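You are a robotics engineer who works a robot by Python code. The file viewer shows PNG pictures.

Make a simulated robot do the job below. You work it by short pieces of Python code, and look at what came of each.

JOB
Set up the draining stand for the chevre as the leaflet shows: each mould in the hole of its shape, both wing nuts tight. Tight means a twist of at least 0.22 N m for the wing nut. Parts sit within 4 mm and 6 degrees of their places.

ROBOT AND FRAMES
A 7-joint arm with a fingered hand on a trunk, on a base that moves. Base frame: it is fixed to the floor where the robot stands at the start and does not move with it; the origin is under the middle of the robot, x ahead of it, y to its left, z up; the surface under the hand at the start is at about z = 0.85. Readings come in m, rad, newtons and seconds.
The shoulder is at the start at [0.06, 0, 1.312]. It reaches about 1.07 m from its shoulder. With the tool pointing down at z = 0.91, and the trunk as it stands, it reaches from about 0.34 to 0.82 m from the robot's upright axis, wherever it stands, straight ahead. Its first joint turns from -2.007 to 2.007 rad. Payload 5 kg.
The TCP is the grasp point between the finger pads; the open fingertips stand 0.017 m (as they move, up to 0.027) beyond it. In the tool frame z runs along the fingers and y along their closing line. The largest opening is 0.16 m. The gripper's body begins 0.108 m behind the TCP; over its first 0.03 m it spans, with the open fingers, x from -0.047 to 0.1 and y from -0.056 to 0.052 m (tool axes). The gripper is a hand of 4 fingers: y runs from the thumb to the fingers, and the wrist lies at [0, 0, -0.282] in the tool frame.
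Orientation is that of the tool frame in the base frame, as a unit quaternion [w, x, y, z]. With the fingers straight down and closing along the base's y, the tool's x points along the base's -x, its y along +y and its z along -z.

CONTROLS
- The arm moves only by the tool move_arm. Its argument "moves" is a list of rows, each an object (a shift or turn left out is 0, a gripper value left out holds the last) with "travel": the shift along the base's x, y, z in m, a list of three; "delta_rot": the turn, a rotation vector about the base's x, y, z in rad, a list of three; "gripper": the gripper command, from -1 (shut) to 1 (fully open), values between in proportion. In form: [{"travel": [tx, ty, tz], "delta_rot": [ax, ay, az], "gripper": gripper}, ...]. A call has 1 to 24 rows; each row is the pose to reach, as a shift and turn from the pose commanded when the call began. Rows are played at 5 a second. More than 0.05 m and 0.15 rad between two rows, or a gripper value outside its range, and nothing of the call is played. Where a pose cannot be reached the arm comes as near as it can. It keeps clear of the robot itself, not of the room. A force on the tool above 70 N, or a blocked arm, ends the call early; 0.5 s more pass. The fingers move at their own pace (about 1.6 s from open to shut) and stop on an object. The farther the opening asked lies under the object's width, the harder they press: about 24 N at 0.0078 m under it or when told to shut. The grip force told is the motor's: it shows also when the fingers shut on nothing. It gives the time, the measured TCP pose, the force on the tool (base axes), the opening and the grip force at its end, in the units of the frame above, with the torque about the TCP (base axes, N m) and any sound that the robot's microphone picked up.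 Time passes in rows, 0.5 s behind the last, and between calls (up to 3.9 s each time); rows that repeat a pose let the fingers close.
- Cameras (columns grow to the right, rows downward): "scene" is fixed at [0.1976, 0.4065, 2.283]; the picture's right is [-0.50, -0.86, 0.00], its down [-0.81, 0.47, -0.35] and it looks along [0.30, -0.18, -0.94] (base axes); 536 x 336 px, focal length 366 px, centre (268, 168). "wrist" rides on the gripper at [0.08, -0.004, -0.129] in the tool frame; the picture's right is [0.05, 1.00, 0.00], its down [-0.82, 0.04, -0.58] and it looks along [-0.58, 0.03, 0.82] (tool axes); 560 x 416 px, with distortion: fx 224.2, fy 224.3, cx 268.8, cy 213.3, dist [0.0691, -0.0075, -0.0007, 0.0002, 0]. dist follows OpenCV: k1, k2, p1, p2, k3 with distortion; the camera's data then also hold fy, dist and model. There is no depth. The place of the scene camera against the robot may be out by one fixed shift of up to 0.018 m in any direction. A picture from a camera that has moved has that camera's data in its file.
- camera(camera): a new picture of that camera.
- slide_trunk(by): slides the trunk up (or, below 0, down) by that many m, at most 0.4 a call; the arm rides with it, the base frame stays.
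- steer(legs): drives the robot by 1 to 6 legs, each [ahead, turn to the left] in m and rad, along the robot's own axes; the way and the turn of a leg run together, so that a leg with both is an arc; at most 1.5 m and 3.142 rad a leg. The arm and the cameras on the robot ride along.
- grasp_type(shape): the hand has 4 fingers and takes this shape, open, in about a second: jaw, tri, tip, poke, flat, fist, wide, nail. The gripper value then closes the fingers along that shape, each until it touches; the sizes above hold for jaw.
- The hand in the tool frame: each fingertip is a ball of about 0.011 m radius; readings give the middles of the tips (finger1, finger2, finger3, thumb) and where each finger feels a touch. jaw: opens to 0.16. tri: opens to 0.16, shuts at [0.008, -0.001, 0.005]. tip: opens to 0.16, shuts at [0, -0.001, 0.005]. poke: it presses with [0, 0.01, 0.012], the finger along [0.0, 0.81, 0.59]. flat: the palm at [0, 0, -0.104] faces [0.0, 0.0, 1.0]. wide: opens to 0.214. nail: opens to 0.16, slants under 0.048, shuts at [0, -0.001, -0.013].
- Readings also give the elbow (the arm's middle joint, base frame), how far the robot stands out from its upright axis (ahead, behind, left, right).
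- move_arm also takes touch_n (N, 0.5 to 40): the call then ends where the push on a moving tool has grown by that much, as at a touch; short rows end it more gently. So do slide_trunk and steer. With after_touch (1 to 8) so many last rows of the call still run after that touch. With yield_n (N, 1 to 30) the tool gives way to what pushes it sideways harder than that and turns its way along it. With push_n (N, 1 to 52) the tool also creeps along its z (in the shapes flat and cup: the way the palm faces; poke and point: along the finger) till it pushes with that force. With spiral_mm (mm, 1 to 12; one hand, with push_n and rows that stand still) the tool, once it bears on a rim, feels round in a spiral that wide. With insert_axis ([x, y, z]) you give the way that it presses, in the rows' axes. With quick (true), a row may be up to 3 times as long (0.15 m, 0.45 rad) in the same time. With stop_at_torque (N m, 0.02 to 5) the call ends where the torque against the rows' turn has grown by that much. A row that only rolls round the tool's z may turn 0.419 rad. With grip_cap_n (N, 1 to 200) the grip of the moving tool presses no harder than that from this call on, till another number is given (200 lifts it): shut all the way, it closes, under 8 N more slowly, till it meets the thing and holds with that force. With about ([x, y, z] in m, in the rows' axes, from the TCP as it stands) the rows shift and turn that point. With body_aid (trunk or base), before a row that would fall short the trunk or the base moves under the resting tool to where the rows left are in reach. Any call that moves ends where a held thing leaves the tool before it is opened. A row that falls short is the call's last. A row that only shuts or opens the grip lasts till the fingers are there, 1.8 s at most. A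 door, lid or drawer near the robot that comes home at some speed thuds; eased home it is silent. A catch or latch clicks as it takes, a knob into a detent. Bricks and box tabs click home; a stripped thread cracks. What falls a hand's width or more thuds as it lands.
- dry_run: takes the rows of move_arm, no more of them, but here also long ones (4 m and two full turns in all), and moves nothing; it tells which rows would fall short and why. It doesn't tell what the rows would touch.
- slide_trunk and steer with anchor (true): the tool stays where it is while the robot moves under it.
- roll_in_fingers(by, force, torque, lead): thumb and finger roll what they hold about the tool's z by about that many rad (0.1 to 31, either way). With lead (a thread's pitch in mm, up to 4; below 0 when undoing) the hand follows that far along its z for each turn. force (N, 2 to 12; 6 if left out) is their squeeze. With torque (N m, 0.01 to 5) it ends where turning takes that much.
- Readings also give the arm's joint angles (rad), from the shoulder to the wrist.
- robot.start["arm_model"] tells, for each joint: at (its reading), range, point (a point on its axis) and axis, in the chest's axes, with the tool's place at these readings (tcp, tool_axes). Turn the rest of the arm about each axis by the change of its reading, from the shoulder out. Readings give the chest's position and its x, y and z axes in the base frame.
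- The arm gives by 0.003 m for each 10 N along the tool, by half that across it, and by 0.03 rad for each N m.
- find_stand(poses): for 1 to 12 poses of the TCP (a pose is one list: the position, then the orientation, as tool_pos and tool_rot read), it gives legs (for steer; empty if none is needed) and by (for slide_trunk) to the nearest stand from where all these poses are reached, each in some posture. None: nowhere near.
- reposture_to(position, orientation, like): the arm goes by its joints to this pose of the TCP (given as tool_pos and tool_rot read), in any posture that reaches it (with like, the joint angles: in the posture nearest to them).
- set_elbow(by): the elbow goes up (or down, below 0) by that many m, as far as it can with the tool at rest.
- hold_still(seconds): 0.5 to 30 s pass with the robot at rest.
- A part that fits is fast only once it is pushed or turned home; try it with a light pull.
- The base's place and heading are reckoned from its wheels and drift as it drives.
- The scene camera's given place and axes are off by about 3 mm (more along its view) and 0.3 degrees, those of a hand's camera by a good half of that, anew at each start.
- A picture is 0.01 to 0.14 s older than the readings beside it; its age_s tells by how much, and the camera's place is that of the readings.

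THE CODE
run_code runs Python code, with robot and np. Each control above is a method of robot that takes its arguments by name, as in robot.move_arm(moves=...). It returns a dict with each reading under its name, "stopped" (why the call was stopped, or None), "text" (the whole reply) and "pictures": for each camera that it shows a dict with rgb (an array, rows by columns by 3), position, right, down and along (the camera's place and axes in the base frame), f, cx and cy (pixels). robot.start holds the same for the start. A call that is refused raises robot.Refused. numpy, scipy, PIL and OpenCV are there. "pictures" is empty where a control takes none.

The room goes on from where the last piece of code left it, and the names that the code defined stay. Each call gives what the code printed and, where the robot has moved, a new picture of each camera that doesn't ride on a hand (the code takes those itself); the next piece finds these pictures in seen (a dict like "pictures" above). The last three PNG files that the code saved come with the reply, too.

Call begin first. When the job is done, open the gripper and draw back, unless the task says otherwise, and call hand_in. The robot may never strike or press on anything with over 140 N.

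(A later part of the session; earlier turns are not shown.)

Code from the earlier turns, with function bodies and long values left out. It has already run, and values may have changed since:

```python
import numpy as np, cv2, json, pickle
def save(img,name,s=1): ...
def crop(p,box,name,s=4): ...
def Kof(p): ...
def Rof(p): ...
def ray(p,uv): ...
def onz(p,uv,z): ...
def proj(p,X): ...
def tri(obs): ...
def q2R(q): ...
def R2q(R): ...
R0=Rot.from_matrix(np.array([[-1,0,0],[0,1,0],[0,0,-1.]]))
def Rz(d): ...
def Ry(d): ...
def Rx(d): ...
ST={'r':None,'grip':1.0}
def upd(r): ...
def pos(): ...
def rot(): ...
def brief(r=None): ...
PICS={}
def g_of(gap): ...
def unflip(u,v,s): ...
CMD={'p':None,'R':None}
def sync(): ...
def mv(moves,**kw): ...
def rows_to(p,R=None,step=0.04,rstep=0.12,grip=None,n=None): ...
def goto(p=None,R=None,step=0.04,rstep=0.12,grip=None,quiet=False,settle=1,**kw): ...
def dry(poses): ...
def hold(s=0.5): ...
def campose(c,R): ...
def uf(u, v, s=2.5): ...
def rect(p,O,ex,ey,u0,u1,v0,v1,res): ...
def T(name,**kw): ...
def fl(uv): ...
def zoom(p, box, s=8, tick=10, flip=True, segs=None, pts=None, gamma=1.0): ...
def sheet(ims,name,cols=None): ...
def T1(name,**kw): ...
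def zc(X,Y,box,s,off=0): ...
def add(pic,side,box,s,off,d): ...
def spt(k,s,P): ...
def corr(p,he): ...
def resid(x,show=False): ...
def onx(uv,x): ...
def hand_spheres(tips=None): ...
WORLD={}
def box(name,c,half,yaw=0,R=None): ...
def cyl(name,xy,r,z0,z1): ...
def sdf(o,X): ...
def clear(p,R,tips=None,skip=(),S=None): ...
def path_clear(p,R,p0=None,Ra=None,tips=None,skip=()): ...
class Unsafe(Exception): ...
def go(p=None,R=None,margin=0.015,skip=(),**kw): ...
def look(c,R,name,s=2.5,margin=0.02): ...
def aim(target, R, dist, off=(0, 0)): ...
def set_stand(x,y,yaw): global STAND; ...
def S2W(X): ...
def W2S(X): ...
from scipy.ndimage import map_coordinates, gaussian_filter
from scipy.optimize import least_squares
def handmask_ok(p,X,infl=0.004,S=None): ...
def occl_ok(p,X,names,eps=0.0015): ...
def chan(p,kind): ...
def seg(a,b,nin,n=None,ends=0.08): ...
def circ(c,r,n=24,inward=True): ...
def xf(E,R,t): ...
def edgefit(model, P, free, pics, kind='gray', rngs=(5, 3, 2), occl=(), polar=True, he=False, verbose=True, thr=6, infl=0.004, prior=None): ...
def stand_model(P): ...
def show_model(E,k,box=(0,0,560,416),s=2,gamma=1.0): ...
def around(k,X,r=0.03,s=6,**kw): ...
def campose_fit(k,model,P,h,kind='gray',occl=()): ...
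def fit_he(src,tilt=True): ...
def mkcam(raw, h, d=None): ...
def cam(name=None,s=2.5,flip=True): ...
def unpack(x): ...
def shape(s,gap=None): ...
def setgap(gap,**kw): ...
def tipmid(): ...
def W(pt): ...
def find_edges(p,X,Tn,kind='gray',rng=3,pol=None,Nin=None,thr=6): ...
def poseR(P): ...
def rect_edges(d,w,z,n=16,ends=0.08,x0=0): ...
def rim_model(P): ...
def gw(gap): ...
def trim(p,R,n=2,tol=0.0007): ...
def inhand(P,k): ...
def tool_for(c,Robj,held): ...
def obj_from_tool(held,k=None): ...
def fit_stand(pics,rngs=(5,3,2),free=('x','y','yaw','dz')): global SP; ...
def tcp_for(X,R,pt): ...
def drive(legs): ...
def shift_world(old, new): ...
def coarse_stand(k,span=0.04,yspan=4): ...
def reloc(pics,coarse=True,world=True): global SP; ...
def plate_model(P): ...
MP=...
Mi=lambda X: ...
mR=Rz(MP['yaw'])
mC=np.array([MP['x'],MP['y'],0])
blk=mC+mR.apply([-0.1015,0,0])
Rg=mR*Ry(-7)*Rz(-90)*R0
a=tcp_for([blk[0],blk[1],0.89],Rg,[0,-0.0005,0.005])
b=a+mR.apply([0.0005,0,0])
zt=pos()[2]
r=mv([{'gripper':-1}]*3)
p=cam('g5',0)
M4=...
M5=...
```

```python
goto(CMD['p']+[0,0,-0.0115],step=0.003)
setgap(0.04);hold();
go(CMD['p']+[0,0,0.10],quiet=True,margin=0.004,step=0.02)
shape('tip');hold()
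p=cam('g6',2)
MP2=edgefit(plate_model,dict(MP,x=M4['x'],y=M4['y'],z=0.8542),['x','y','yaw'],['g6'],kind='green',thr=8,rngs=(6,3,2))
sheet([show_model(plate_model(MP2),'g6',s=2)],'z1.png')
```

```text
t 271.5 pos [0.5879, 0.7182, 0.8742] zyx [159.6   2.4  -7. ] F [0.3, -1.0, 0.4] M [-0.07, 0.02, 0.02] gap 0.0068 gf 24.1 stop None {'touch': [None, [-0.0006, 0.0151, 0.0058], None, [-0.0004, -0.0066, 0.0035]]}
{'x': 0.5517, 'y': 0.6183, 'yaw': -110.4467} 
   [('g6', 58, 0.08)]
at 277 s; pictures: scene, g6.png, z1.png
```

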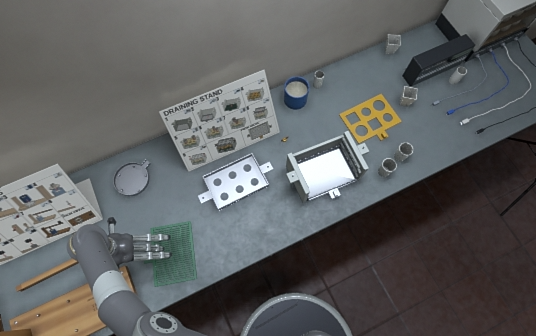

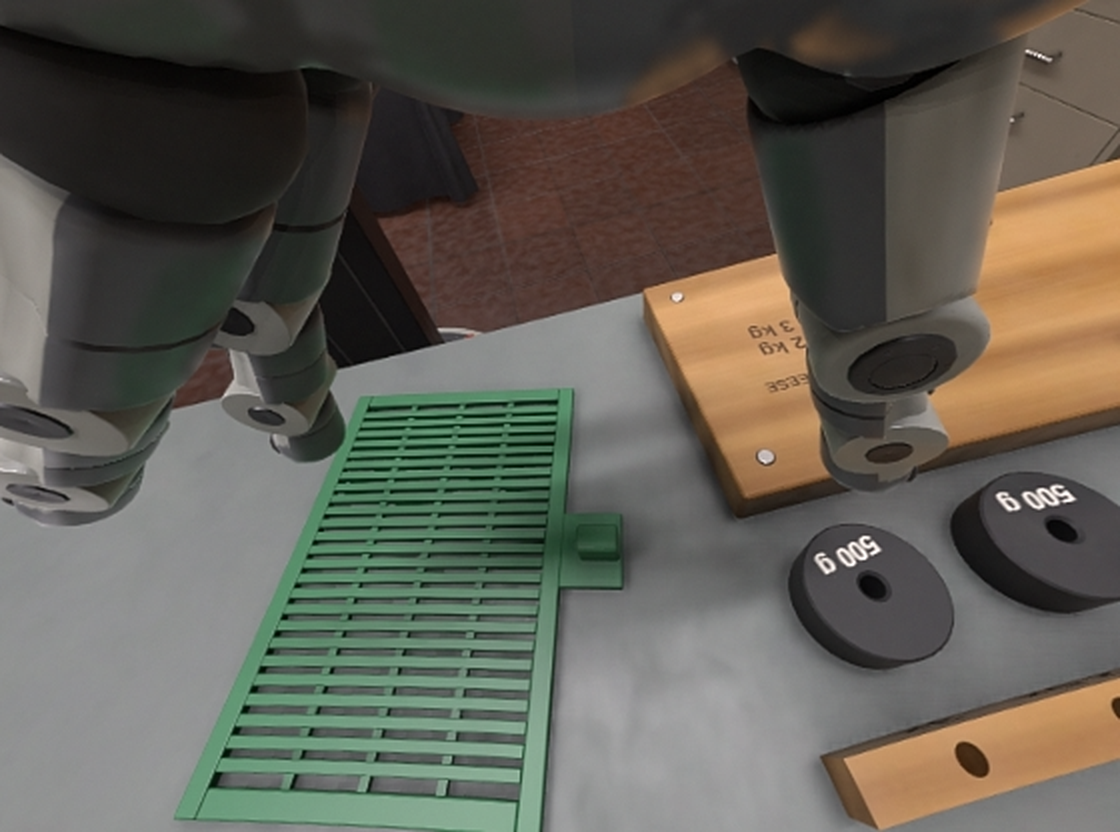

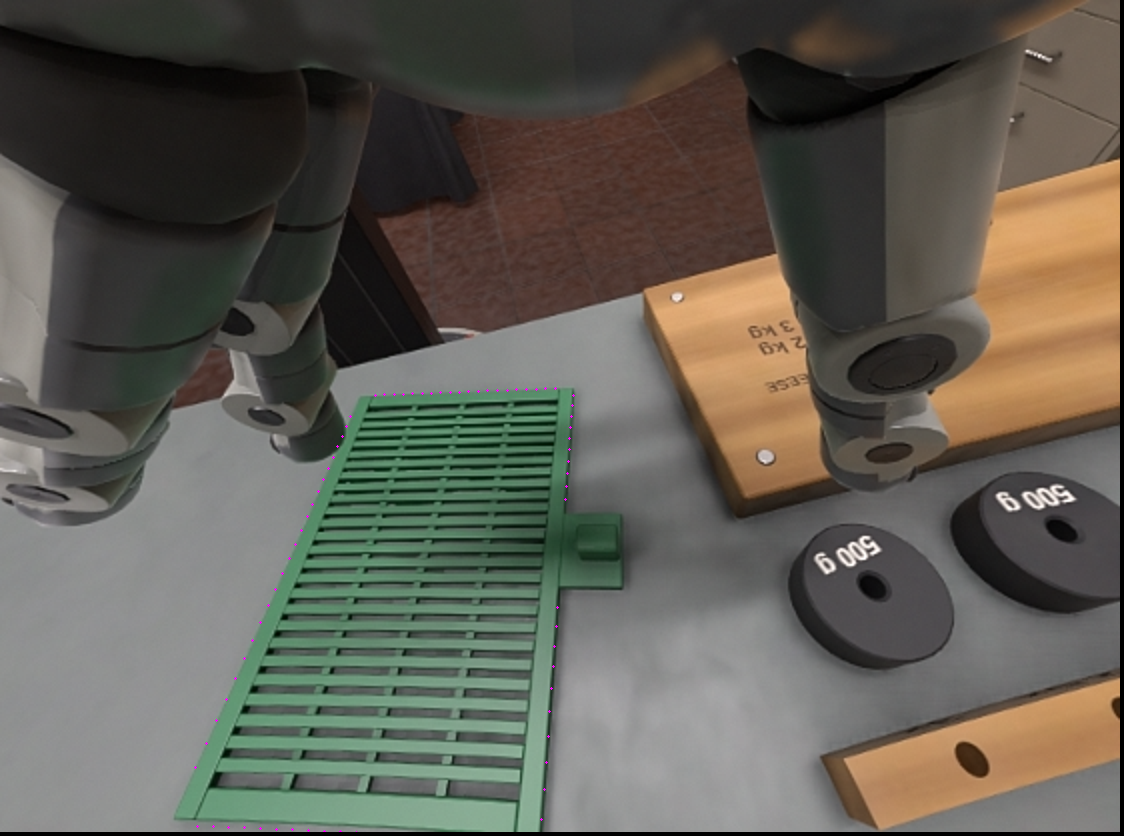

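```python
for k,P_ in(('g1',MP),('g2',MP),('g6',MP2)):
    edgefit(plate_model,dict(P_,z=0.855,w=0.222),['x','y','yaw','d','w'],[k],kind='green',thr=8,rngs=(4,2))
MP2=edgefit(plate_model,dict(MP2,z=0.855,w=0.222,d=0.158),['x','y','yaw'],['g6'],kind='green',thr=8,rngs=(4,2))
lib10=r'''
def track(kref,Pref,k,P0,pts,kind='gray',sig=(3,1.5,0.7),free=('x','y','z','yaw','pitch','roll'),infl=0.003,verbose=True):
    # photometric tracking of a flat thing; pts: points in its own frame
    pr,p=PICS[kref],PICS[k]
    X=lambda P:poseR(P).apply(pts)+[P['x'],P['y'],P['z']]
    def ins(uv): return (uv[:,0]>3)&(uv[:,0]<556)&(uv[:,1]>3)&(uv[:,1]<412)
    ur=proj(pr,X(Pref));okr=ins(ur)&handmask_ok(pr,X(Pref),infl);P=dict(P0)
    P.setdefault('pitch',0);P.setdefault('roll',0)
    def hp(pp,s):
        g=chan(pp,kind);g=np.log(np.maximum(g,0)+20) if kind in('gray','red') else g/60
        return gaussian_filter(g,s)-gaussian_filter(g,s*2+4)
    for s in sig:
        ok=okr&ins(proj(p,X(P)))&handmask_ok(p,X(P),infl)
        a=map_coordinates(hp(pr,s),[ur[ok,1],ur[ok,0]],order=1);g=hp(p,s)
        def res(x):
            uv=proj(p,X(dict(P,**dict(zip(free,x))))[ok]);return map_coordinates(g,[uv[:,1],uv[:,0]],order=1,mode='nearest')-a
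        sc=np.array([0.001 if f in'xyz' else 0.5 for f in free]);x0=np.array([P[f] for f in free])
        so=least_squares(lambda d:res(x0+(d-100)*sc),np.zeros(len(free))+100,diff_step=0.001,loss='soft_l1',f_scale=a.std()*0.5)
        P.update(zip(free,(x0+(so.x-100)*sc).tolist()))
    if verbose: print(k,{f:round(P[f],4) for f in free},'n',ok.sum(),'ncc',round(np.corrcoef(so.fun+a,a)[0,1],3))
    return P
def gridpts(d,w,res=0.002,m=0.004):
    U,V=np.meshgrid(np.arange(-d/2-m,d/2+m,res),np.arange(-w/2-m,w/2+m,res*0.6));return np.c_[U.ravel(),V.ravel(),0*U.ravel()]
'''
open('/workdir/lib10.py','w').write(lib10);exec(lib10)
MPTS=gridpts(0.158,0.222)
M4=dict(M4,w=0.222,d=0.158)
M5=track('g4',M4,'g5',dict(M4,z=M4['z']+0.005,pitch=3),MPTS,sig=(1.5,0.7))
mR=Rz(MP2['yaw']);mC=np.array([MP2['x'],MP2['y'],0]);blk=mC+mR.apply([-0.101,0,0])
Rg=mR*Ry(-3.5)*Rz(-90)*R0
setgap(0.034)
a=tcp_for([blk[0],blk[1],0.885],Rg,[0,0.0005,0.005])
go(a,Rg,step=0.02,margin=0.008);print(trim(a,Rg))
p=cam('g7',0)
sheet([zoom(p,(150,130,410,310),5,tick=0,pts=[W(t) for t in ST['r']['fingertips']]+[blk+mR.apply([sx*0.0105,sy*0.006,0.872]) for sx in(1,-1) for sy in(1,-1)])],'z1.png')
```

```text
{'x': 0.5529, 'y': 0.6237, 'yaw': -110.733, 'd': 0.1589, 'w': 0.2231} 
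   [('g1', 84, 0.08)]
{'x': 0.5545, 'y': 0.6235, 'yaw': -110.6874, 'd': 0.1593, 'w': 0.2236} 
   [('g2', 84, 0.07)]
{'x': 0.5512, 'y': 0.619, 'yaw': -110.4618, 'd': 0.1593, 'w': 0.2231} 
   [('g6', 63, 0.1)]
{'x': 0.5516, 'y': 0.6192, 'yaw': -110.2496} 
   [('g6', 65, 0.39)]
g5 {'x': 0.5483, 'y': 0.6183, 'z': 0.8583, 'yaw': -110.6104, 'pitch': 3.5878, 'roll': 0.0931} n 5088 ncc 0.93
t 281.2 pos [0.5868, 0.7149, 0.8902] zyx [159.5   1.1  -3.3] F [-0.2, -0.1, 0.0] M [-0.02, -0.02, 0.02] gap 0.034 gf 0.1 stop None {}
[-0.0008  0.0009 -0.0007]
at 283 s; pictures: scene, z1.png
```

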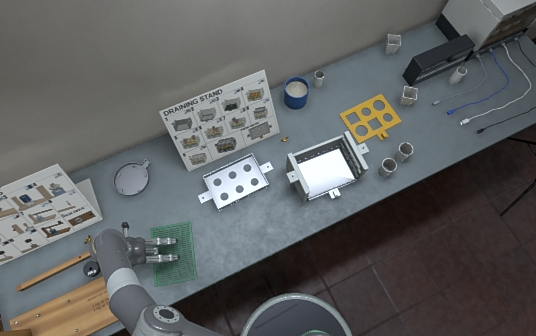

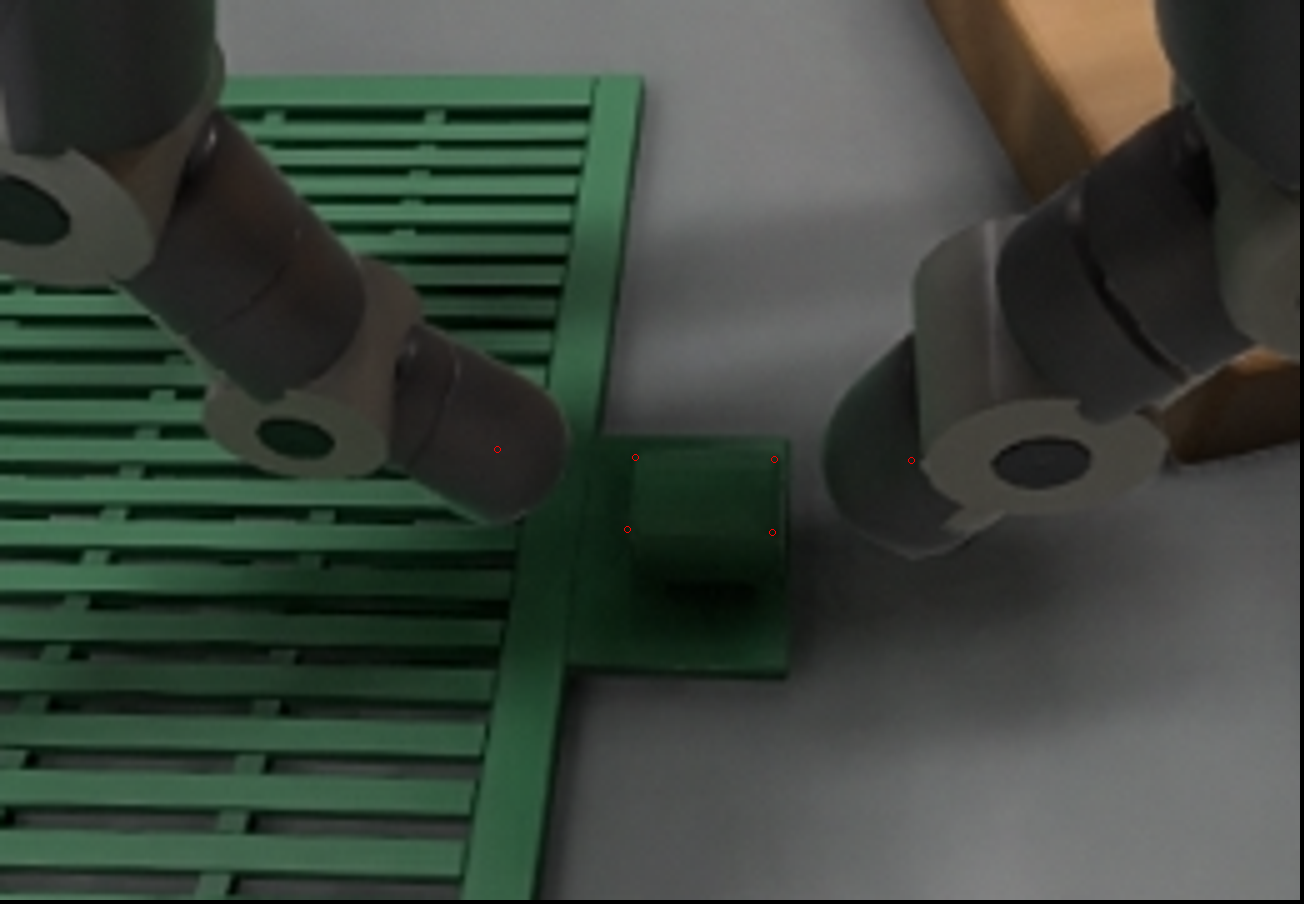

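```python
MP2.update(d=0.159,w=0.223,x=0.5512,y=0.619,yaw=-110.46,pitch=0,roll=0)
b=a.copy();b[2]=0.862
r=goto(b,Rg,step=0.003,touch_n=2.5)
b[2]=pos()[2]+0.0003
print(trim(b,Rg,1));brief()
cam('g8',0)
M8=edgefit(plate_model,MP2,['x','y','yaw'],['g8'],kind='green',thr=8,rngs=(4,2),infl=0.002)
r=mv([{'gripper':-1}]*3);brief();print(r['fingertips'])
cam('g9',0);Mk=track('g8',M8,'g9',M8,MPTS,sig=(1.5,0.7))
for i in range(3):
    goto(CMD['p']+[0,0,0.008],step=0.003,quiet=True);hold(0.5);brief()
    cam('g10',0);Mk=track('g8',M8,'g10',dict(Mk,z=Mk['z']+0.005,pitch=Mk['pitch']+1),MPTS,sig=(2,1.2,0.7))
    print('far edge z',Mk['z']-0.08*np.sin(np.radians(Mk['pitch'])))
save(PICS['g10']['rgb'][::-1,::-1],'z1.png',2.5)
```

```text
t 285.5 pos [0.5857, 0.7155, 0.8722] zyx [160.    1.1  -3.5] F [0.1, -0.5, 1.3] M [-0.03, 0.0, 0.02] gap 0.0341 gf 0.1 stop stopped in row 9: the force on the tool changed by as much as was asked; the commanded pose now lies on the row's line, as far along as the tool got {'touch': [None, [-0.0018, 0.0259, 0.0182], None, None]}
   err [ 0.0011 -0.0008 -0.0102] 0.006
[ 0.0002  0.0015 -0.001 ]
t 286.5 pos [0.5866, 0.7132, 0.8735] zyx [159.5   1.6  -3.1] F [1.3, 0.7, 1.1] M [0.0, 0.02, -0.03] gap 0.0328 gf 0.1 stop None {'touch': [None, [0.0038, 0.0267, 0.0188], None, None]}
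{'x': 0.5503, 'y': 0.6195, 'yaw': -110.3435} 
   [('g8', 30, 0.07)]
t 288.0 pos [0.5864, 0.7133, 0.873] zyx [159.7   1.6  -3.2] F [0.1, 0.5, 0.4] M [-0.07, -0.03, 0.0] gap 0.0169 gf 24.4 stop None {'touch': [None, [0.0004, 0.0118, 0.0066], None, [0.0004, -0.0122, 0.0042]]}
[[0.0303, 0.1094, -0.003], [0.0001, 0.0179, 0.0057], [-0.0302, 0.1116, -0.0032], [0.0, -0.0209, 0.0044]]
g9 {'x': 0.5503, 'y': 0.6192, 'z': 0.855, 'yaw': -110.2555, 'pitch': -0.0091, 'roll': 0.03} n 7491 ncc 0.967
t 289.7 pos [0.5881, 0.7131, 0.8806] zyx [159.5   1.5  -3. ] F [0.1, -0.3, -0.9] M [0.09, 0.0, -0.02] gap 0.0165 gf 23.3 stop None {'touch': [None, [-0.0003, 0.0111, 0.0049], None, [-0.0003, -0.0112, 0.0051]]}
g10 {'x': 0.5518, 'y': 0.6193, 'z': 0.8588, 'yaw': -110.5113, 'pitch': 2.3606, 'roll': 0.0144} n 7424 ncc 0.924
far edge z 0.8555151829804513
t 291.4 pos [0.587, 0.7135, 0.8901] zyx [159.5   1.6  -3.1] F [-0.7, -0.1, -1.8] M [0.14, -0.06, -0.04] gap 0.0168 gf 23.8 stop None {'touch': [None, [-0.0003, 0.0112, 0.0049], None, [0.0001, -0.0107, 0.0055]]}
g10 {'x': 0.5511, 'y': 0.6202, 'z': 0.8641, 'yaw': -110.3687, 'pitch': 4.582, 'roll': -0.2368} n 7549 ncc 0.906
far edge z 0.8577492461756042
t 292.8 pos [0.5877, 0.7136, 0.8968] zyx [159.5   1.6  -3.1] F [0.5, -1.0, -1.1] M [0.1, -0.01, -0.01] gap 0.0168 gf 23.4 stop None {'touch': [None, [0.0001, 0.0109, 0.0053], None, [0.0003, -0.0107, 0.0049]]}
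g10 {'x': 0.5523, 'y': 0.6204, 'z': 0.8712, 'yaw': -110.4124, 'pitch': 4.5421, 'roll': -0.1087} n 7530 ncc 0.859
far edge z 0.8649110703833712
at 293 s; pictures: scene, z1.png
```

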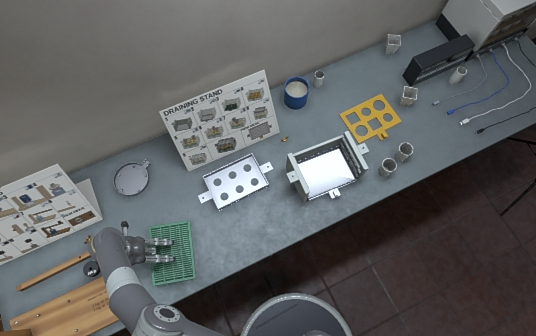

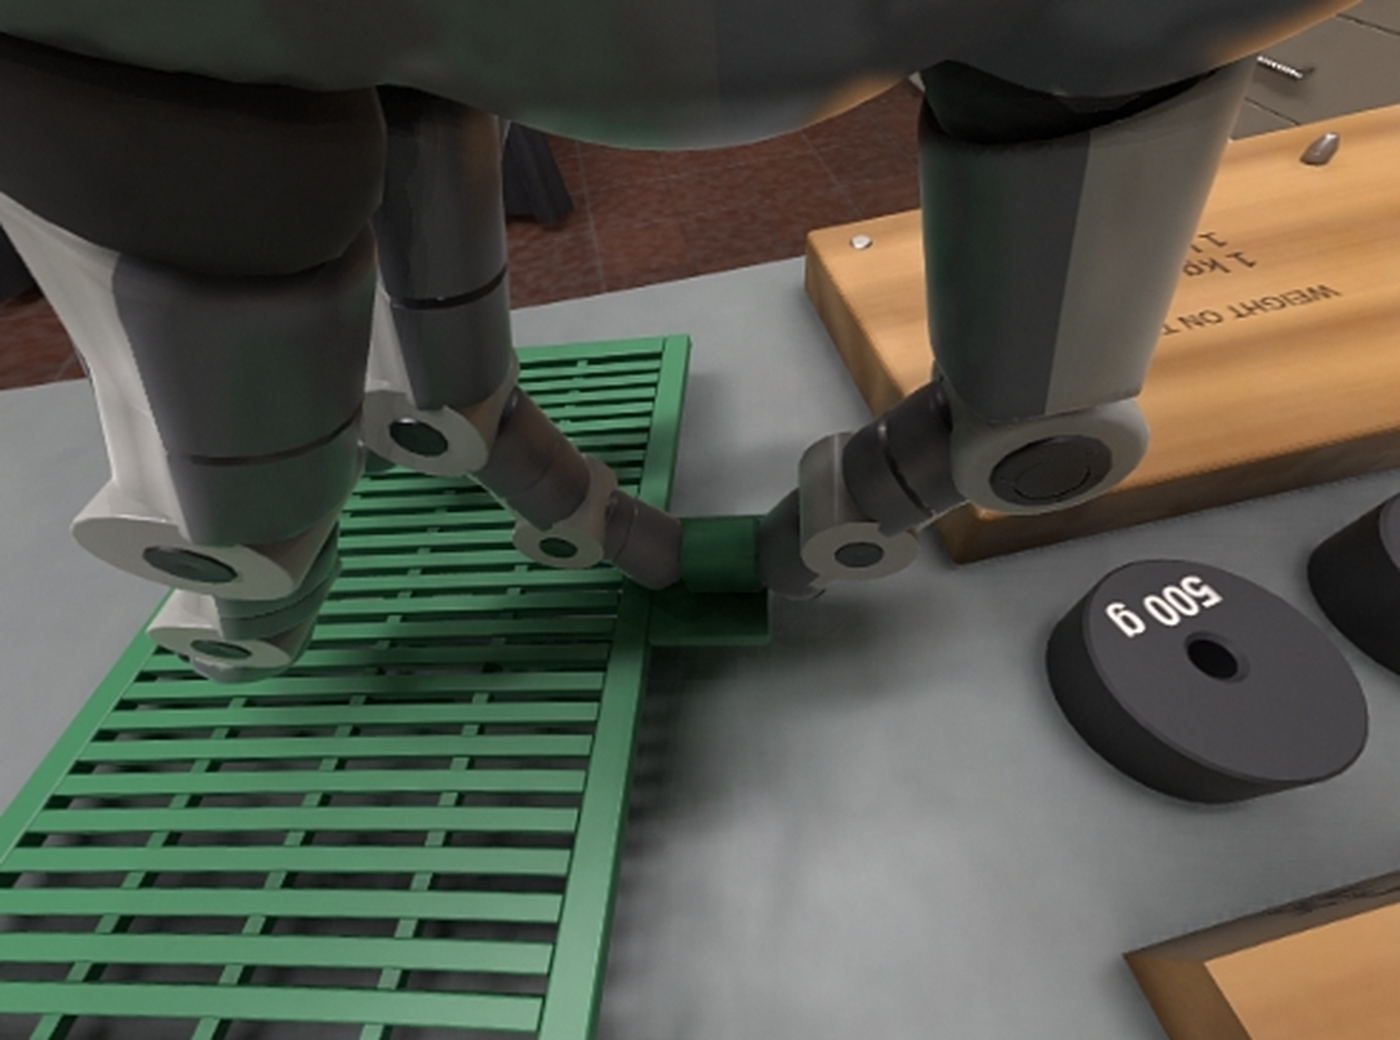

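```python
held=inhand(Mk,'g10');print(held[0],held[1].as_euler('ZYX',degrees=True))
def carry(c,yaw,pitch=0,roll=0,**kw):
    p,R=tool_for(c,Rz(yaw)*Ry(pitch)*Rx(roll),held)
    return go(p,R,**kw)
def retrack(name,ref='g8',Pref=None,pts=None,**kw):
    global held,Mk
    hold(0.5);cam(name,0)
    Mk=track(ref,M8 if Pref is None else Pref,name,dict(Mk,**obj_from_tool(held)),MPTS if pts is None else pts,sig=(2,1.2,0.7),**kw)
    held=inhand(Mk,name);print('held',held[0],held[1].as_euler('ZYX',degrees=True))
carry([0.545,0.60,0.915],-110.4,step=0.01,quiet=True)
hold(2);retrack('g11')
carry([0.48,0.42,0.915],STAND[2],step=0.015,rstep=0.08,quiet=True)
retrack('g12');brief();print(ST['r']['joint angles'])
save(PICS['g12']['rgb'][::-1,::-1],'z1.png',2)
```

```text
[-0.0003  0.098   0.0315] [  89.8579   -7.9939 -179.6758]
g11 {'x': 0.5443, 'y': 0.5983, 'z': 0.9157, 'yaw': -110.4826, 'pitch': 0.3008, 'roll': -0.1135} n 7521 ncc 0.869
held [-0.0004  0.0982  0.0322] [  89.8929   -8.2052 -179.5528]
g12 {'x': 0.4797, 'y': 0.4177, 'z': 0.916, 'yaw': -8.558, 'pitch': 0.0117, 'roll': -0.5136} n 7642 ncc 0.887
held [-0.0017  0.0977  0.0325] [  89.8728   -8.3716 -179.664 ]
t 302.4 pos [0.3798, 0.4349, 0.934] zyx [-98.8  -8.1  -2.1] F [0.1, 0.1, -2.2] M [0.04, 0.12, -0.03] gap 0.0168 gf 23.2 stop None {'touch': [None, [-0.0001, 0.0113, 0.0049], None, [0.0001, -0.0113, 0.0046]]}
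[-0.25, 0.651, -0.089, 2.358, -0.291, 0.002, 0.581]
at 302 s; pictures: scene, z1.png
```

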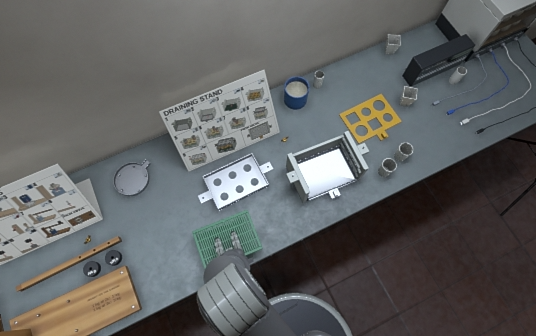

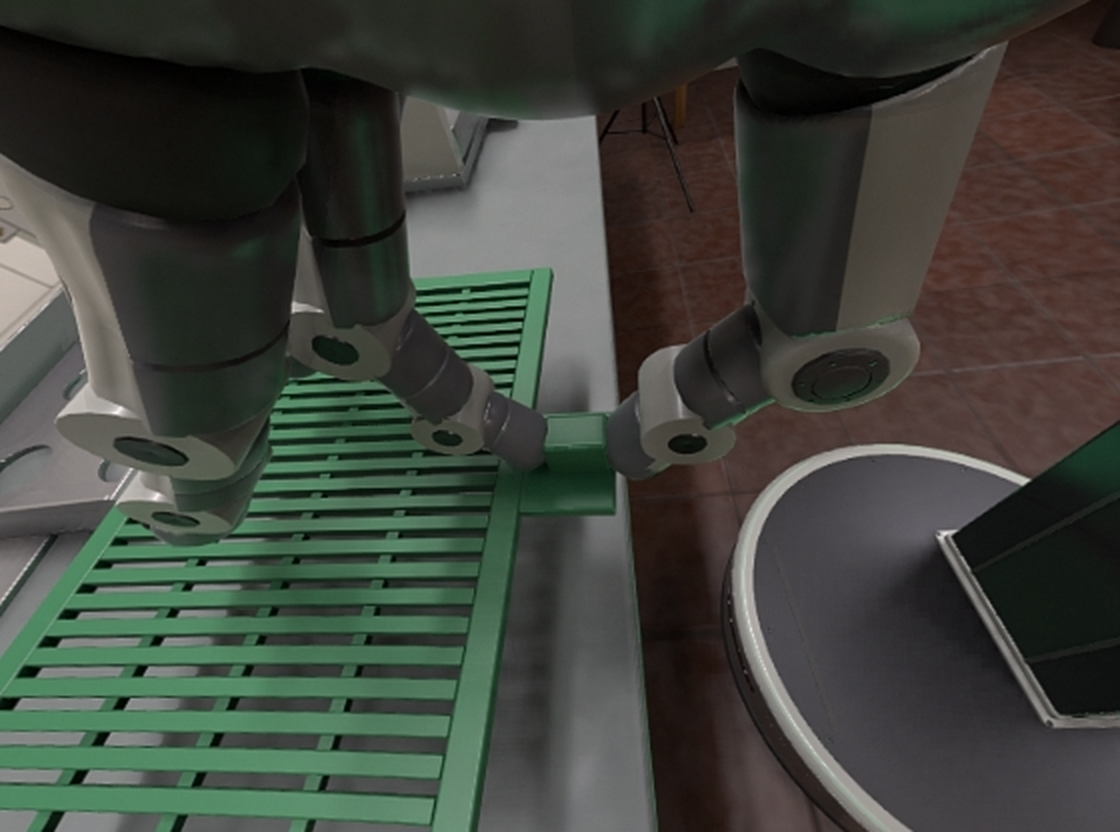

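```python
Rst=Rz(STAND[2])
wps=[tool_for(S2W([x,y,0.912]),Rst,held) for x,y in[(-0.185,0.27),(-0.185,0.13),(-0.185,0),(-0.1,0),(-0.005,0)]]
for w_ in wps: print(w_[0])
dry(wps)
print(ST['r']['elbow'],ST['r']['chest position'])
```

```text
[0.285  0.2577 0.93  ]
[0.2653 0.1191 0.93  ]
[ 0.247  -0.0096  0.93  ]
[ 0.3312 -0.0215  0.93  ]
[ 0.4252 -0.0349  0.93  ]
every row is in reach
fingertips at the last pose, as now bent (base frame): [[0.534, -0.021, 0.945], [0.444, -0.039, 0.927], [0.525, -0.081, 0.946], [0.407, -0.033, 0.923]]
[0.2467, 0.4516, 1.5962] [-0.0743, 0.4012, 1.3121]
at 302 s; pictures: scene
```

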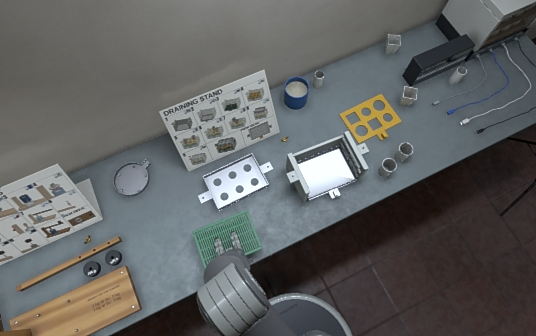

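```python
carry(S2W([-0.19,0.28,0.915]),STAND[2],step=0.012);print(ST['r']['joint angles'])
carry(S2W([-0.19,0.0,0.915]),STAND[2],step=0.015);print(ST['r']['joint angles'])
p,R=tool_for(S2W([-0.172,0,0.9105]),Rst,held);go(p,R,step=0.01);trim(p,R)
retrack('g13');brief()
def rel(P): 
    c=W2S([P['x'],P['y'],P['z']]);print('in stand frame',c,'yaw',round(P['yaw']-STAND[2],2),'pitch',round(P.get('pitch',0),2),'roll',round(P.get('roll',0),2));return c
rel(Mk)
def rails():
    L=[]
    for s in(1,-1):
        for zt in(0.905,0.9535):
            for y in(0.1124,0.1044):
                L+=[[S2W([-0.0795,s*y,zt-0.0052]),S2W([-0.066,s*y,zt])],[S2W([-0.066,s*y,zt]),S2W([0.075,s*y,zt])],[S2W([-0.063,s*y,zt+0.011]),S2W([0.075,s*y,zt+0.011])]]
        L+=[[S2W([-0.085,s*0.13,0.864]),S2W([-0.085,s*0.13,0.991])],[S2W([-0.080,s*0.1124,0.864]),S2W([-0.080,s*0.1124,0.991])]]
    return L
sheet([zoom(PICS['g13'],(100,40,400,300),4,tick=0,segs=rails(),gamma=.7)],'z1.png')
```

```text
t 306.1 pos [0.2817, 0.2668, 0.9336] zyx [-98.7  -8.   -1.9] F [0.6, -0.9, -1.8] M [0.0, 0.16, -0.02] gap 0.0163 gf 23.7 stop None {'touch': [None, [0.0003, 0.0111, 0.005], None, [0.0002, -0.0107, 0.0058]]}
[0.25, 0.618, -0.155, 2.555, -0.546, -0.234, 0.4]
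t 310.5 pos [0.2446, -0.0095, 0.9322] zyx [-98.5  -8.4  -1.7] F [0.0, 0.3, -0.7] M [0.01, 0.19, 0.01] gap 0.0163 gf 23.8 stop None {'touch': [None, [0.0002, 0.0106, 0.0048], None, [0.0, -0.011, 0.005]]}
[1.527, 0.848, 0.564, 2.068, -1.037, 0.419, -0.26]
t 311.4 pos [0.2607, -0.012, 0.9286] zyx [-98.6  -8.6  -1.7] F [0.7, 0.0, -0.9] M [0.08, 0.15, -0.01] gap 0.0163 gf 23.8 stop None {'touch': [None, [0.0007, 0.0107, 0.0051], None, [-0.0005, -0.0115, 0.0057]]}
g13 {'x': 0.3585, 'y': -0.0269, 'z': 0.9121, 'yaw': -7.987, 'pitch': -0.3799, 'roll': 0.0702} n 7620 ncc 0.853
held [-0.0007  0.0971  0.0313] [  89.9053   -7.8646 -179.4411]
t 314.0 pos [0.259, -0.0119, 0.9291] zyx [-98.2  -8.1  -1.6] F [0.6, 0.7, -1.1] M [-0.01, 0.11, 0.0] gap 0.0163 gf 24.1 stop None {'touch': [None, [0.0, 0.011, 0.0053], None, [0.0003, -0.0115, 0.0049]]}
in stand frame [-0.1736  0.0005  0.9121] yaw 0.09 pitch -0.38 roll 0.07
at 314 s; pictures: scene, z1.png
```

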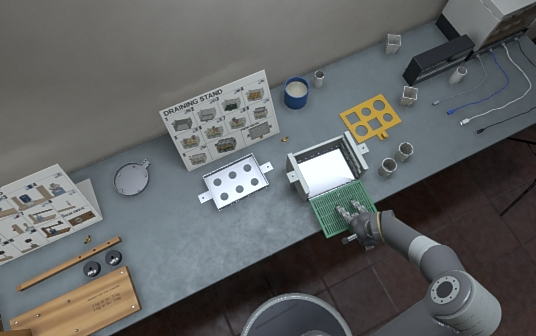

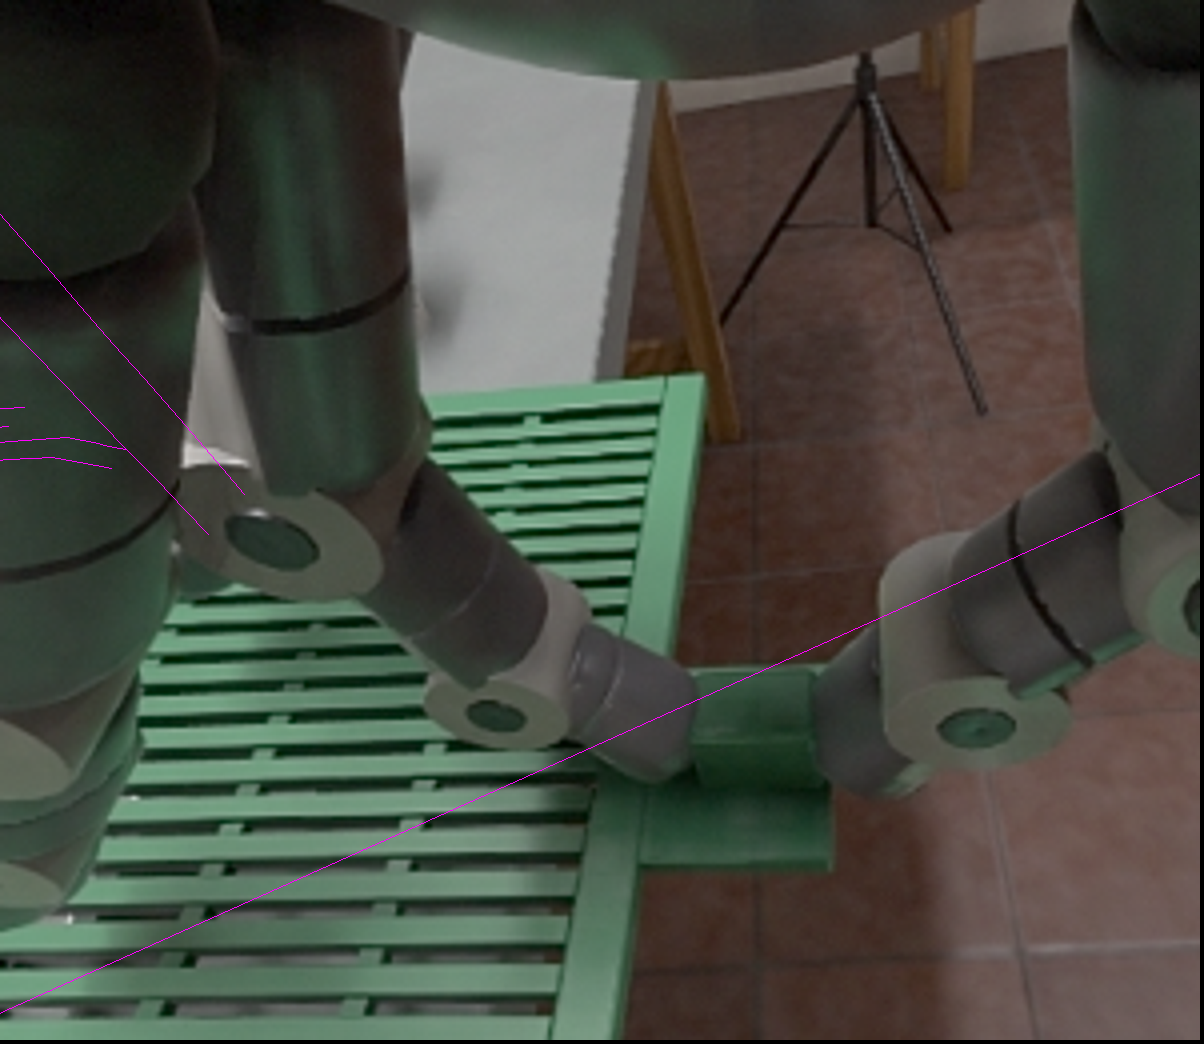

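```python
def feed(xs,z,y=0,step=0.003,tn=3,name='gi',**kw):
    p,R=tool_for(S2W([xs,y,z]),Rst,held)
    r=goto(p,R,step=step,touch_n=tn,quiet=True)
    retrack(name,**kw);brief();rel(Mk);return r
p,R=tool_for(S2W([-0.170,0,0.9103]),Rst,held);trim(p,R)
r=feed(-0.150,0.9103)
if not r['stopped']: r=feed(-0.12,0.9103)
save(PICS['gi']['rgb'][::-1,::-1],'z1.png',2)
```

```text
gi {'x': 0.3806, 'y': -0.0312, 'z': 0.911, 'yaw': -8.041, 'pitch': -0.3096, 'roll': -0.1434} n 7615 ncc 0.854
held [-0.0017  0.0976  0.0308] [  89.8732   -7.6176 -179.4723]
t 318.4 pos [0.2809, -0.015, 0.928] zyx [-98.2  -7.8  -1.8] F [-0.3, 1.1, -1.5] M [0.05, 0.15, -0.01] gap 0.0163 gf 23.6 stop None {'touch': [None, [-0.0006, 0.0103, 0.0052], None, [-0.0003, -0.011, 0.0047]]}
in stand frame [-0.1511 -0.0006  0.911 ] yaw 0.03 pitch -0.31 roll -0.14
gi {'x': 0.4103, 'y': -0.0339, 'z': 0.9108, 'yaw': -8.3513, 'pitch': -0.037, 'roll': -0.0754} n 7656 ncc 0.868
held [-0.0024  0.0973  0.0306] [  90.2643   -7.4908 -179.5026]
t 321.5 pos [0.3112, -0.0172, 0.9283] zyx [-98.2  -7.4  -1.7] F [0.0, 0.0, -2.1] M [0.03, 0.17, -0.04] gap 0.0168 gf 24.0 stop None {'touch': [None, [0.0002, 0.0115, 0.0047], None, [0.0004, -0.0124, 0.0057]]}
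in stand frame [-0.1213  0.0008  0.9108] yaw -0.28 pitch -0.04 roll -0.08
at 322 s; pictures: scene, z1.png
```

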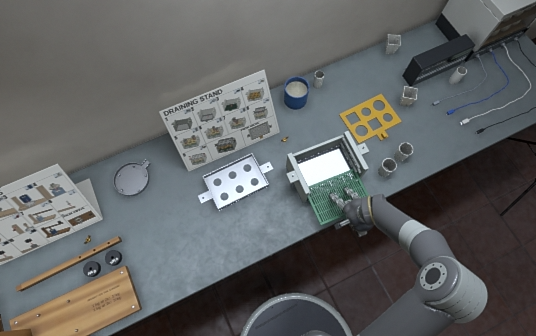

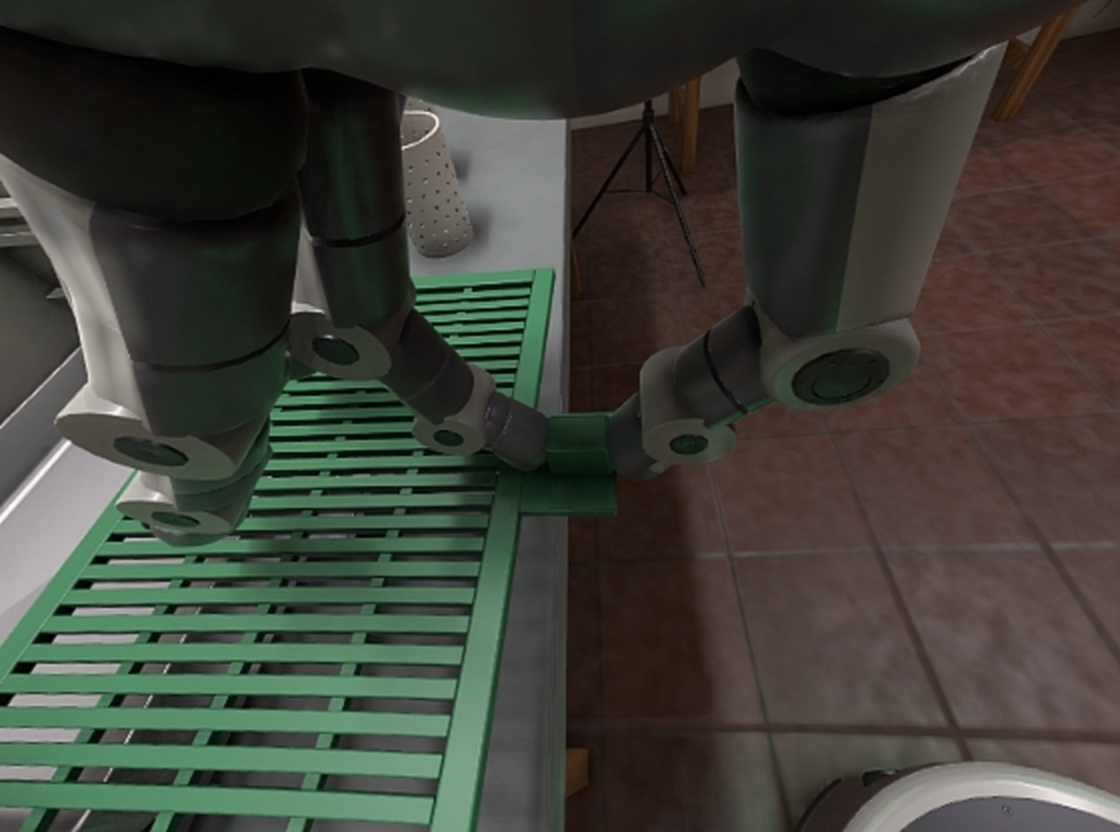

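```python
for xs in(-0.08,-0.04,-0.012):
    r=feed(xs,0.9101,step=0.004,tn=4)
    if r['stopped']: break
print(clear(CMD['p'],CMD['R']))
save(PICS['gi']['rgb'][::-1,::-1],'z1.png',2)
```

```text
gi {'x': 0.45, 'y': -0.0409, 'z': 0.9114, 'yaw': -8.5047, 'pitch': -0.0662, 'roll': 0.0155} n 7593 ncc 0.864
held [-0.0026  0.0976  0.0309] [  90.669    -7.2989 -179.4358]
t 324.8 pos [0.3506, -0.0244, 0.9295] zyx [-97.9  -7.2  -1.6] F [-0.8, -2.0, -1.7] M [0.03, 0.15, -0.02] gap 0.0168 gf 24.1 stop None {'touch': [None, [-0.0003, 0.0102, 0.0054], None, [-0.0001, -0.0123, 0.0049]]}
in stand frame [-0.081  -0.0005  0.9114] yaw -0.43 pitch -0.07 roll 0.02
gi {'x': 0.4894, 'y': -0.0462, 'z': 0.9108, 'yaw': -8.0643, 'pitch': 0.1784, 'roll': 0.2922} n 7641 ncc 0.834
held [-0.0023  0.0968  0.0301] [  90.5425   -7.4675 -179.0352]
t 327.8 pos [0.3908, -0.0306, 0.9283] zyx [-97.6  -7.1  -1.7] F [-0.4, -0.6, -1.8] M [0.01, 0.15, -0.01] gap 0.0168 gf 24.5 stop None {'touch': [None, [-0.0005, 0.0099, 0.0053], None, [-0.0004, -0.012, 0.005]]}
in stand frame [-0.0412 -0.0002  0.9108] yaw 0.01 pitch 0.18 roll 0.29
gi {'x': 0.5185, 'y': -0.0505, 'z': 0.9114, 'yaw': -7.8405, 'pitch': 0.143, 'roll': 0.3078} n 7609 ncc 0.826
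held [-0.0017  0.097   0.0309] [  90.2889   -7.6999 -178.6015]
t 330.3 pos [0.4194, -0.0353, 0.9292] zyx [-97.6  -7.3  -2.1] F [-0.4, 0.7, -1.8] M [0.02, 0.14, 0.0] gap 0.0164 gf 24.2 stop None {'touch': [None, [0.0, 0.0097, 0.0053], None, [0.0002, -0.0114, 0.0052]]}
in stand frame [-0.0118 -0.0004  0.9114] yaw 0.23 pitch 0.14 roll 0.31
{'standL': 0.058404717080380586, 'standearL': 0.08085099780272617, 'studL': 0.09827049845732695, 'standrailL': 0.05842096990892268, 'standR': 0.0701413613240578, 'standearR': 0.08798367261389811, 'studR': 0.10507870513939221, 'standrailR': 0.0649635077532433, 'standB': 0.06956257493118044, 'standF': 0.04879258846747718, 'table': 0.05957314280132246, 'wall': 0.4395868602161892, 'leaflet': 0.2635774276456206, 'm_bigA': 0.18385070531752531, 'm_bigB': 0.26971118773080494, 'm_sqA': 0.433654139786619, 'm_slimA': 0.38869661123755417, 'm_sqB': 0.6454711039543027, 'm_slimB': 0.7008117212810102, 'blue': 0.3035899158786201, 'control': 0.5731035028609328, 'cave': 0.8675088628562243, 'lid': 0.19572379001428777, 'tray': 0.021982027651855206, 'trayh': 0.020124751244632994, 'board': 0.7361676633758293, 'w1': 0.7678670984563851, 'w2': 0.848266147355766, 'bar': 0.7545226366319214, 'leaf2': 0.8118008409933191}
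at 330 s; pictures: scene, z1.png
```

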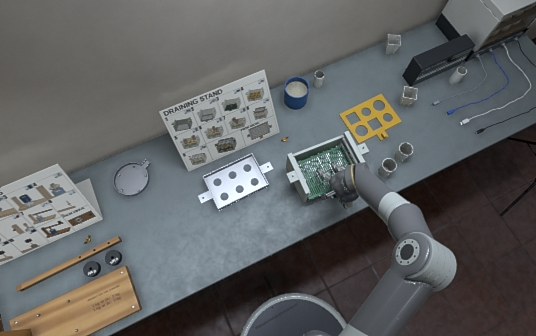

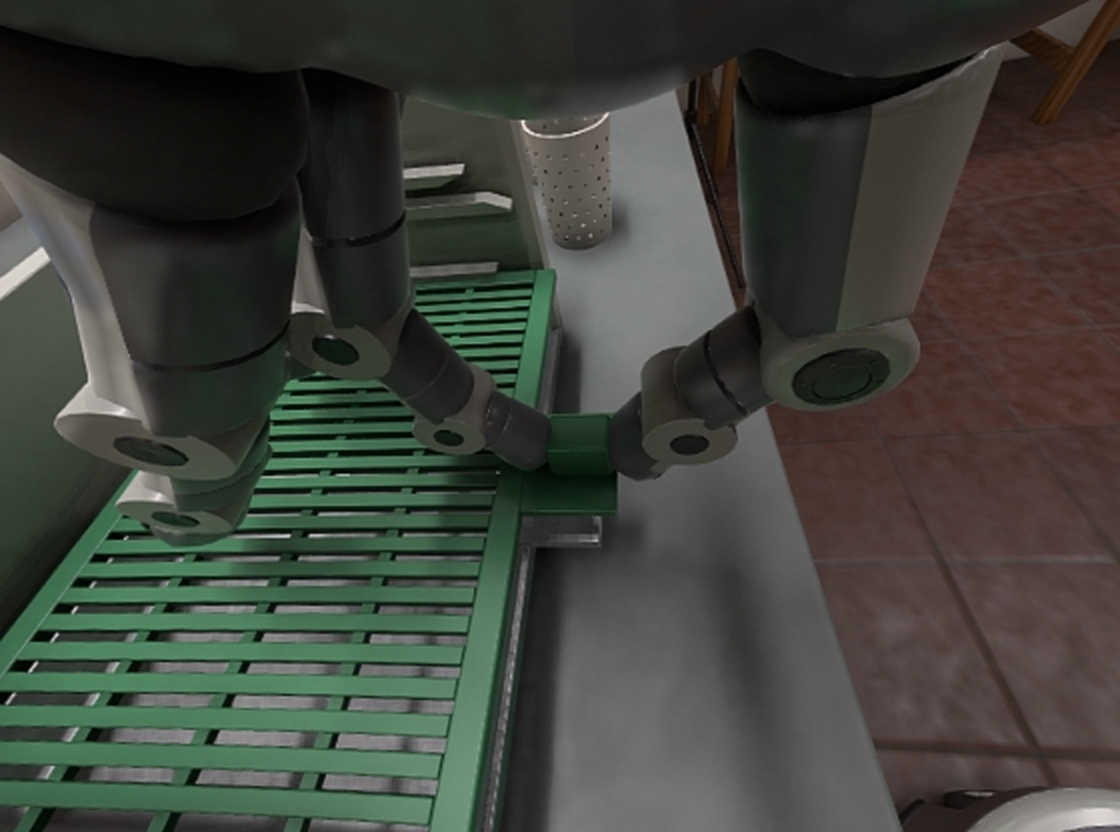

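```python
r=feed(0.002,0.9098,step=0.0012,tn=3.5)
setgap(0.036);brief()
go(CMD['p']+Rst.apply([-0.005,0,0.13]),quiet=True,margin=0.002,step=0.015)
shape('wide');mv([{'gripper':1}]*2)
R=Rz(-30)*Ry(5)*R0
look(aim(S2W([-0.01,0,0.97]),R,0.28,(0,-0.06)),R,'s6',2.5,margin=0.03)
Ps=fit_stand(['s6'])
c=S2W([-0.0045,0,0.91])
Mf=edgefit(plate_model,dict(MP2,x=c[0],y=c[1],z=c[2],yaw=STAND[2]),['x','yaw'],['s6'],kind='green',thr=8,occl=('standL','standR','standrailL','standrailR'));rel(Mf)
```

```text
t 333.0 pos [0.4293, -0.0354, 0.9277] zyx [-97.8  -7.1  -2.5] F [-1.9, -0.1, -1.1] M [0.01, 0.17, -0.03] gap 0.0168 gf 23.6 stop stopped in row 11: the force on the tool changed by as much as was asked; the commanded pose now lies on the row's line, as far along as the tool got {'touch': [None, [-0.0004, 0.0101, 0.0054], None, [0.0, -0.0121, 0.0049]]}
   err [ 0.0039 -0.0009 -0.0003] 0.006
gi {'x': 0.5281, 'y': -0.0511, 'z': 0.9099, 'yaw': -8.072, 'pitch': 0.3916, 'roll': 0.1289} n 7585 ncc 0.799
held [-0.0018  0.0969  0.0304] [  90.3268   -7.738  -178.3751]
t 333.5 pos [0.4293, -0.0354, 0.9276] zyx [-97.8  -7.1  -2.5] F [-1.0, 0.4, -2.0] M [0.02, 0.17, -0.03] gap 0.0168 gf 24.3 stop None {'touch': [None, [0.0, 0.0105, 0.0059], None, [-0.0005, -0.0117, 0.0047]]}
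in stand frame [-0.0023  0.0003  0.9099] yaw 0.0 pitch 0.39 roll 0.13
t 335.2 pos [0.4286, -0.0353, 0.9284] zyx [-97.6  -7.5  -2.6] F [0.0, -0.3, 1.0] M [-0.01, 0.01, 0.03] gap 0.0355 gf 0.0 stop None {}
{'x': 0.531, 'y': -0.0506, 'yaw': -8.1355, 'dz': 0.0002} 
   [('s6', 200, 0.09)]
{'x': 0.5267, 'yaw': -7.9145} 
   [('s6', 44, 0.16)]
in stand frame [-0.0037  0.0001  0.91  ] yaw 0.16 pitch 0 roll 0
at 343 s; pictures: scene, s6.png
```

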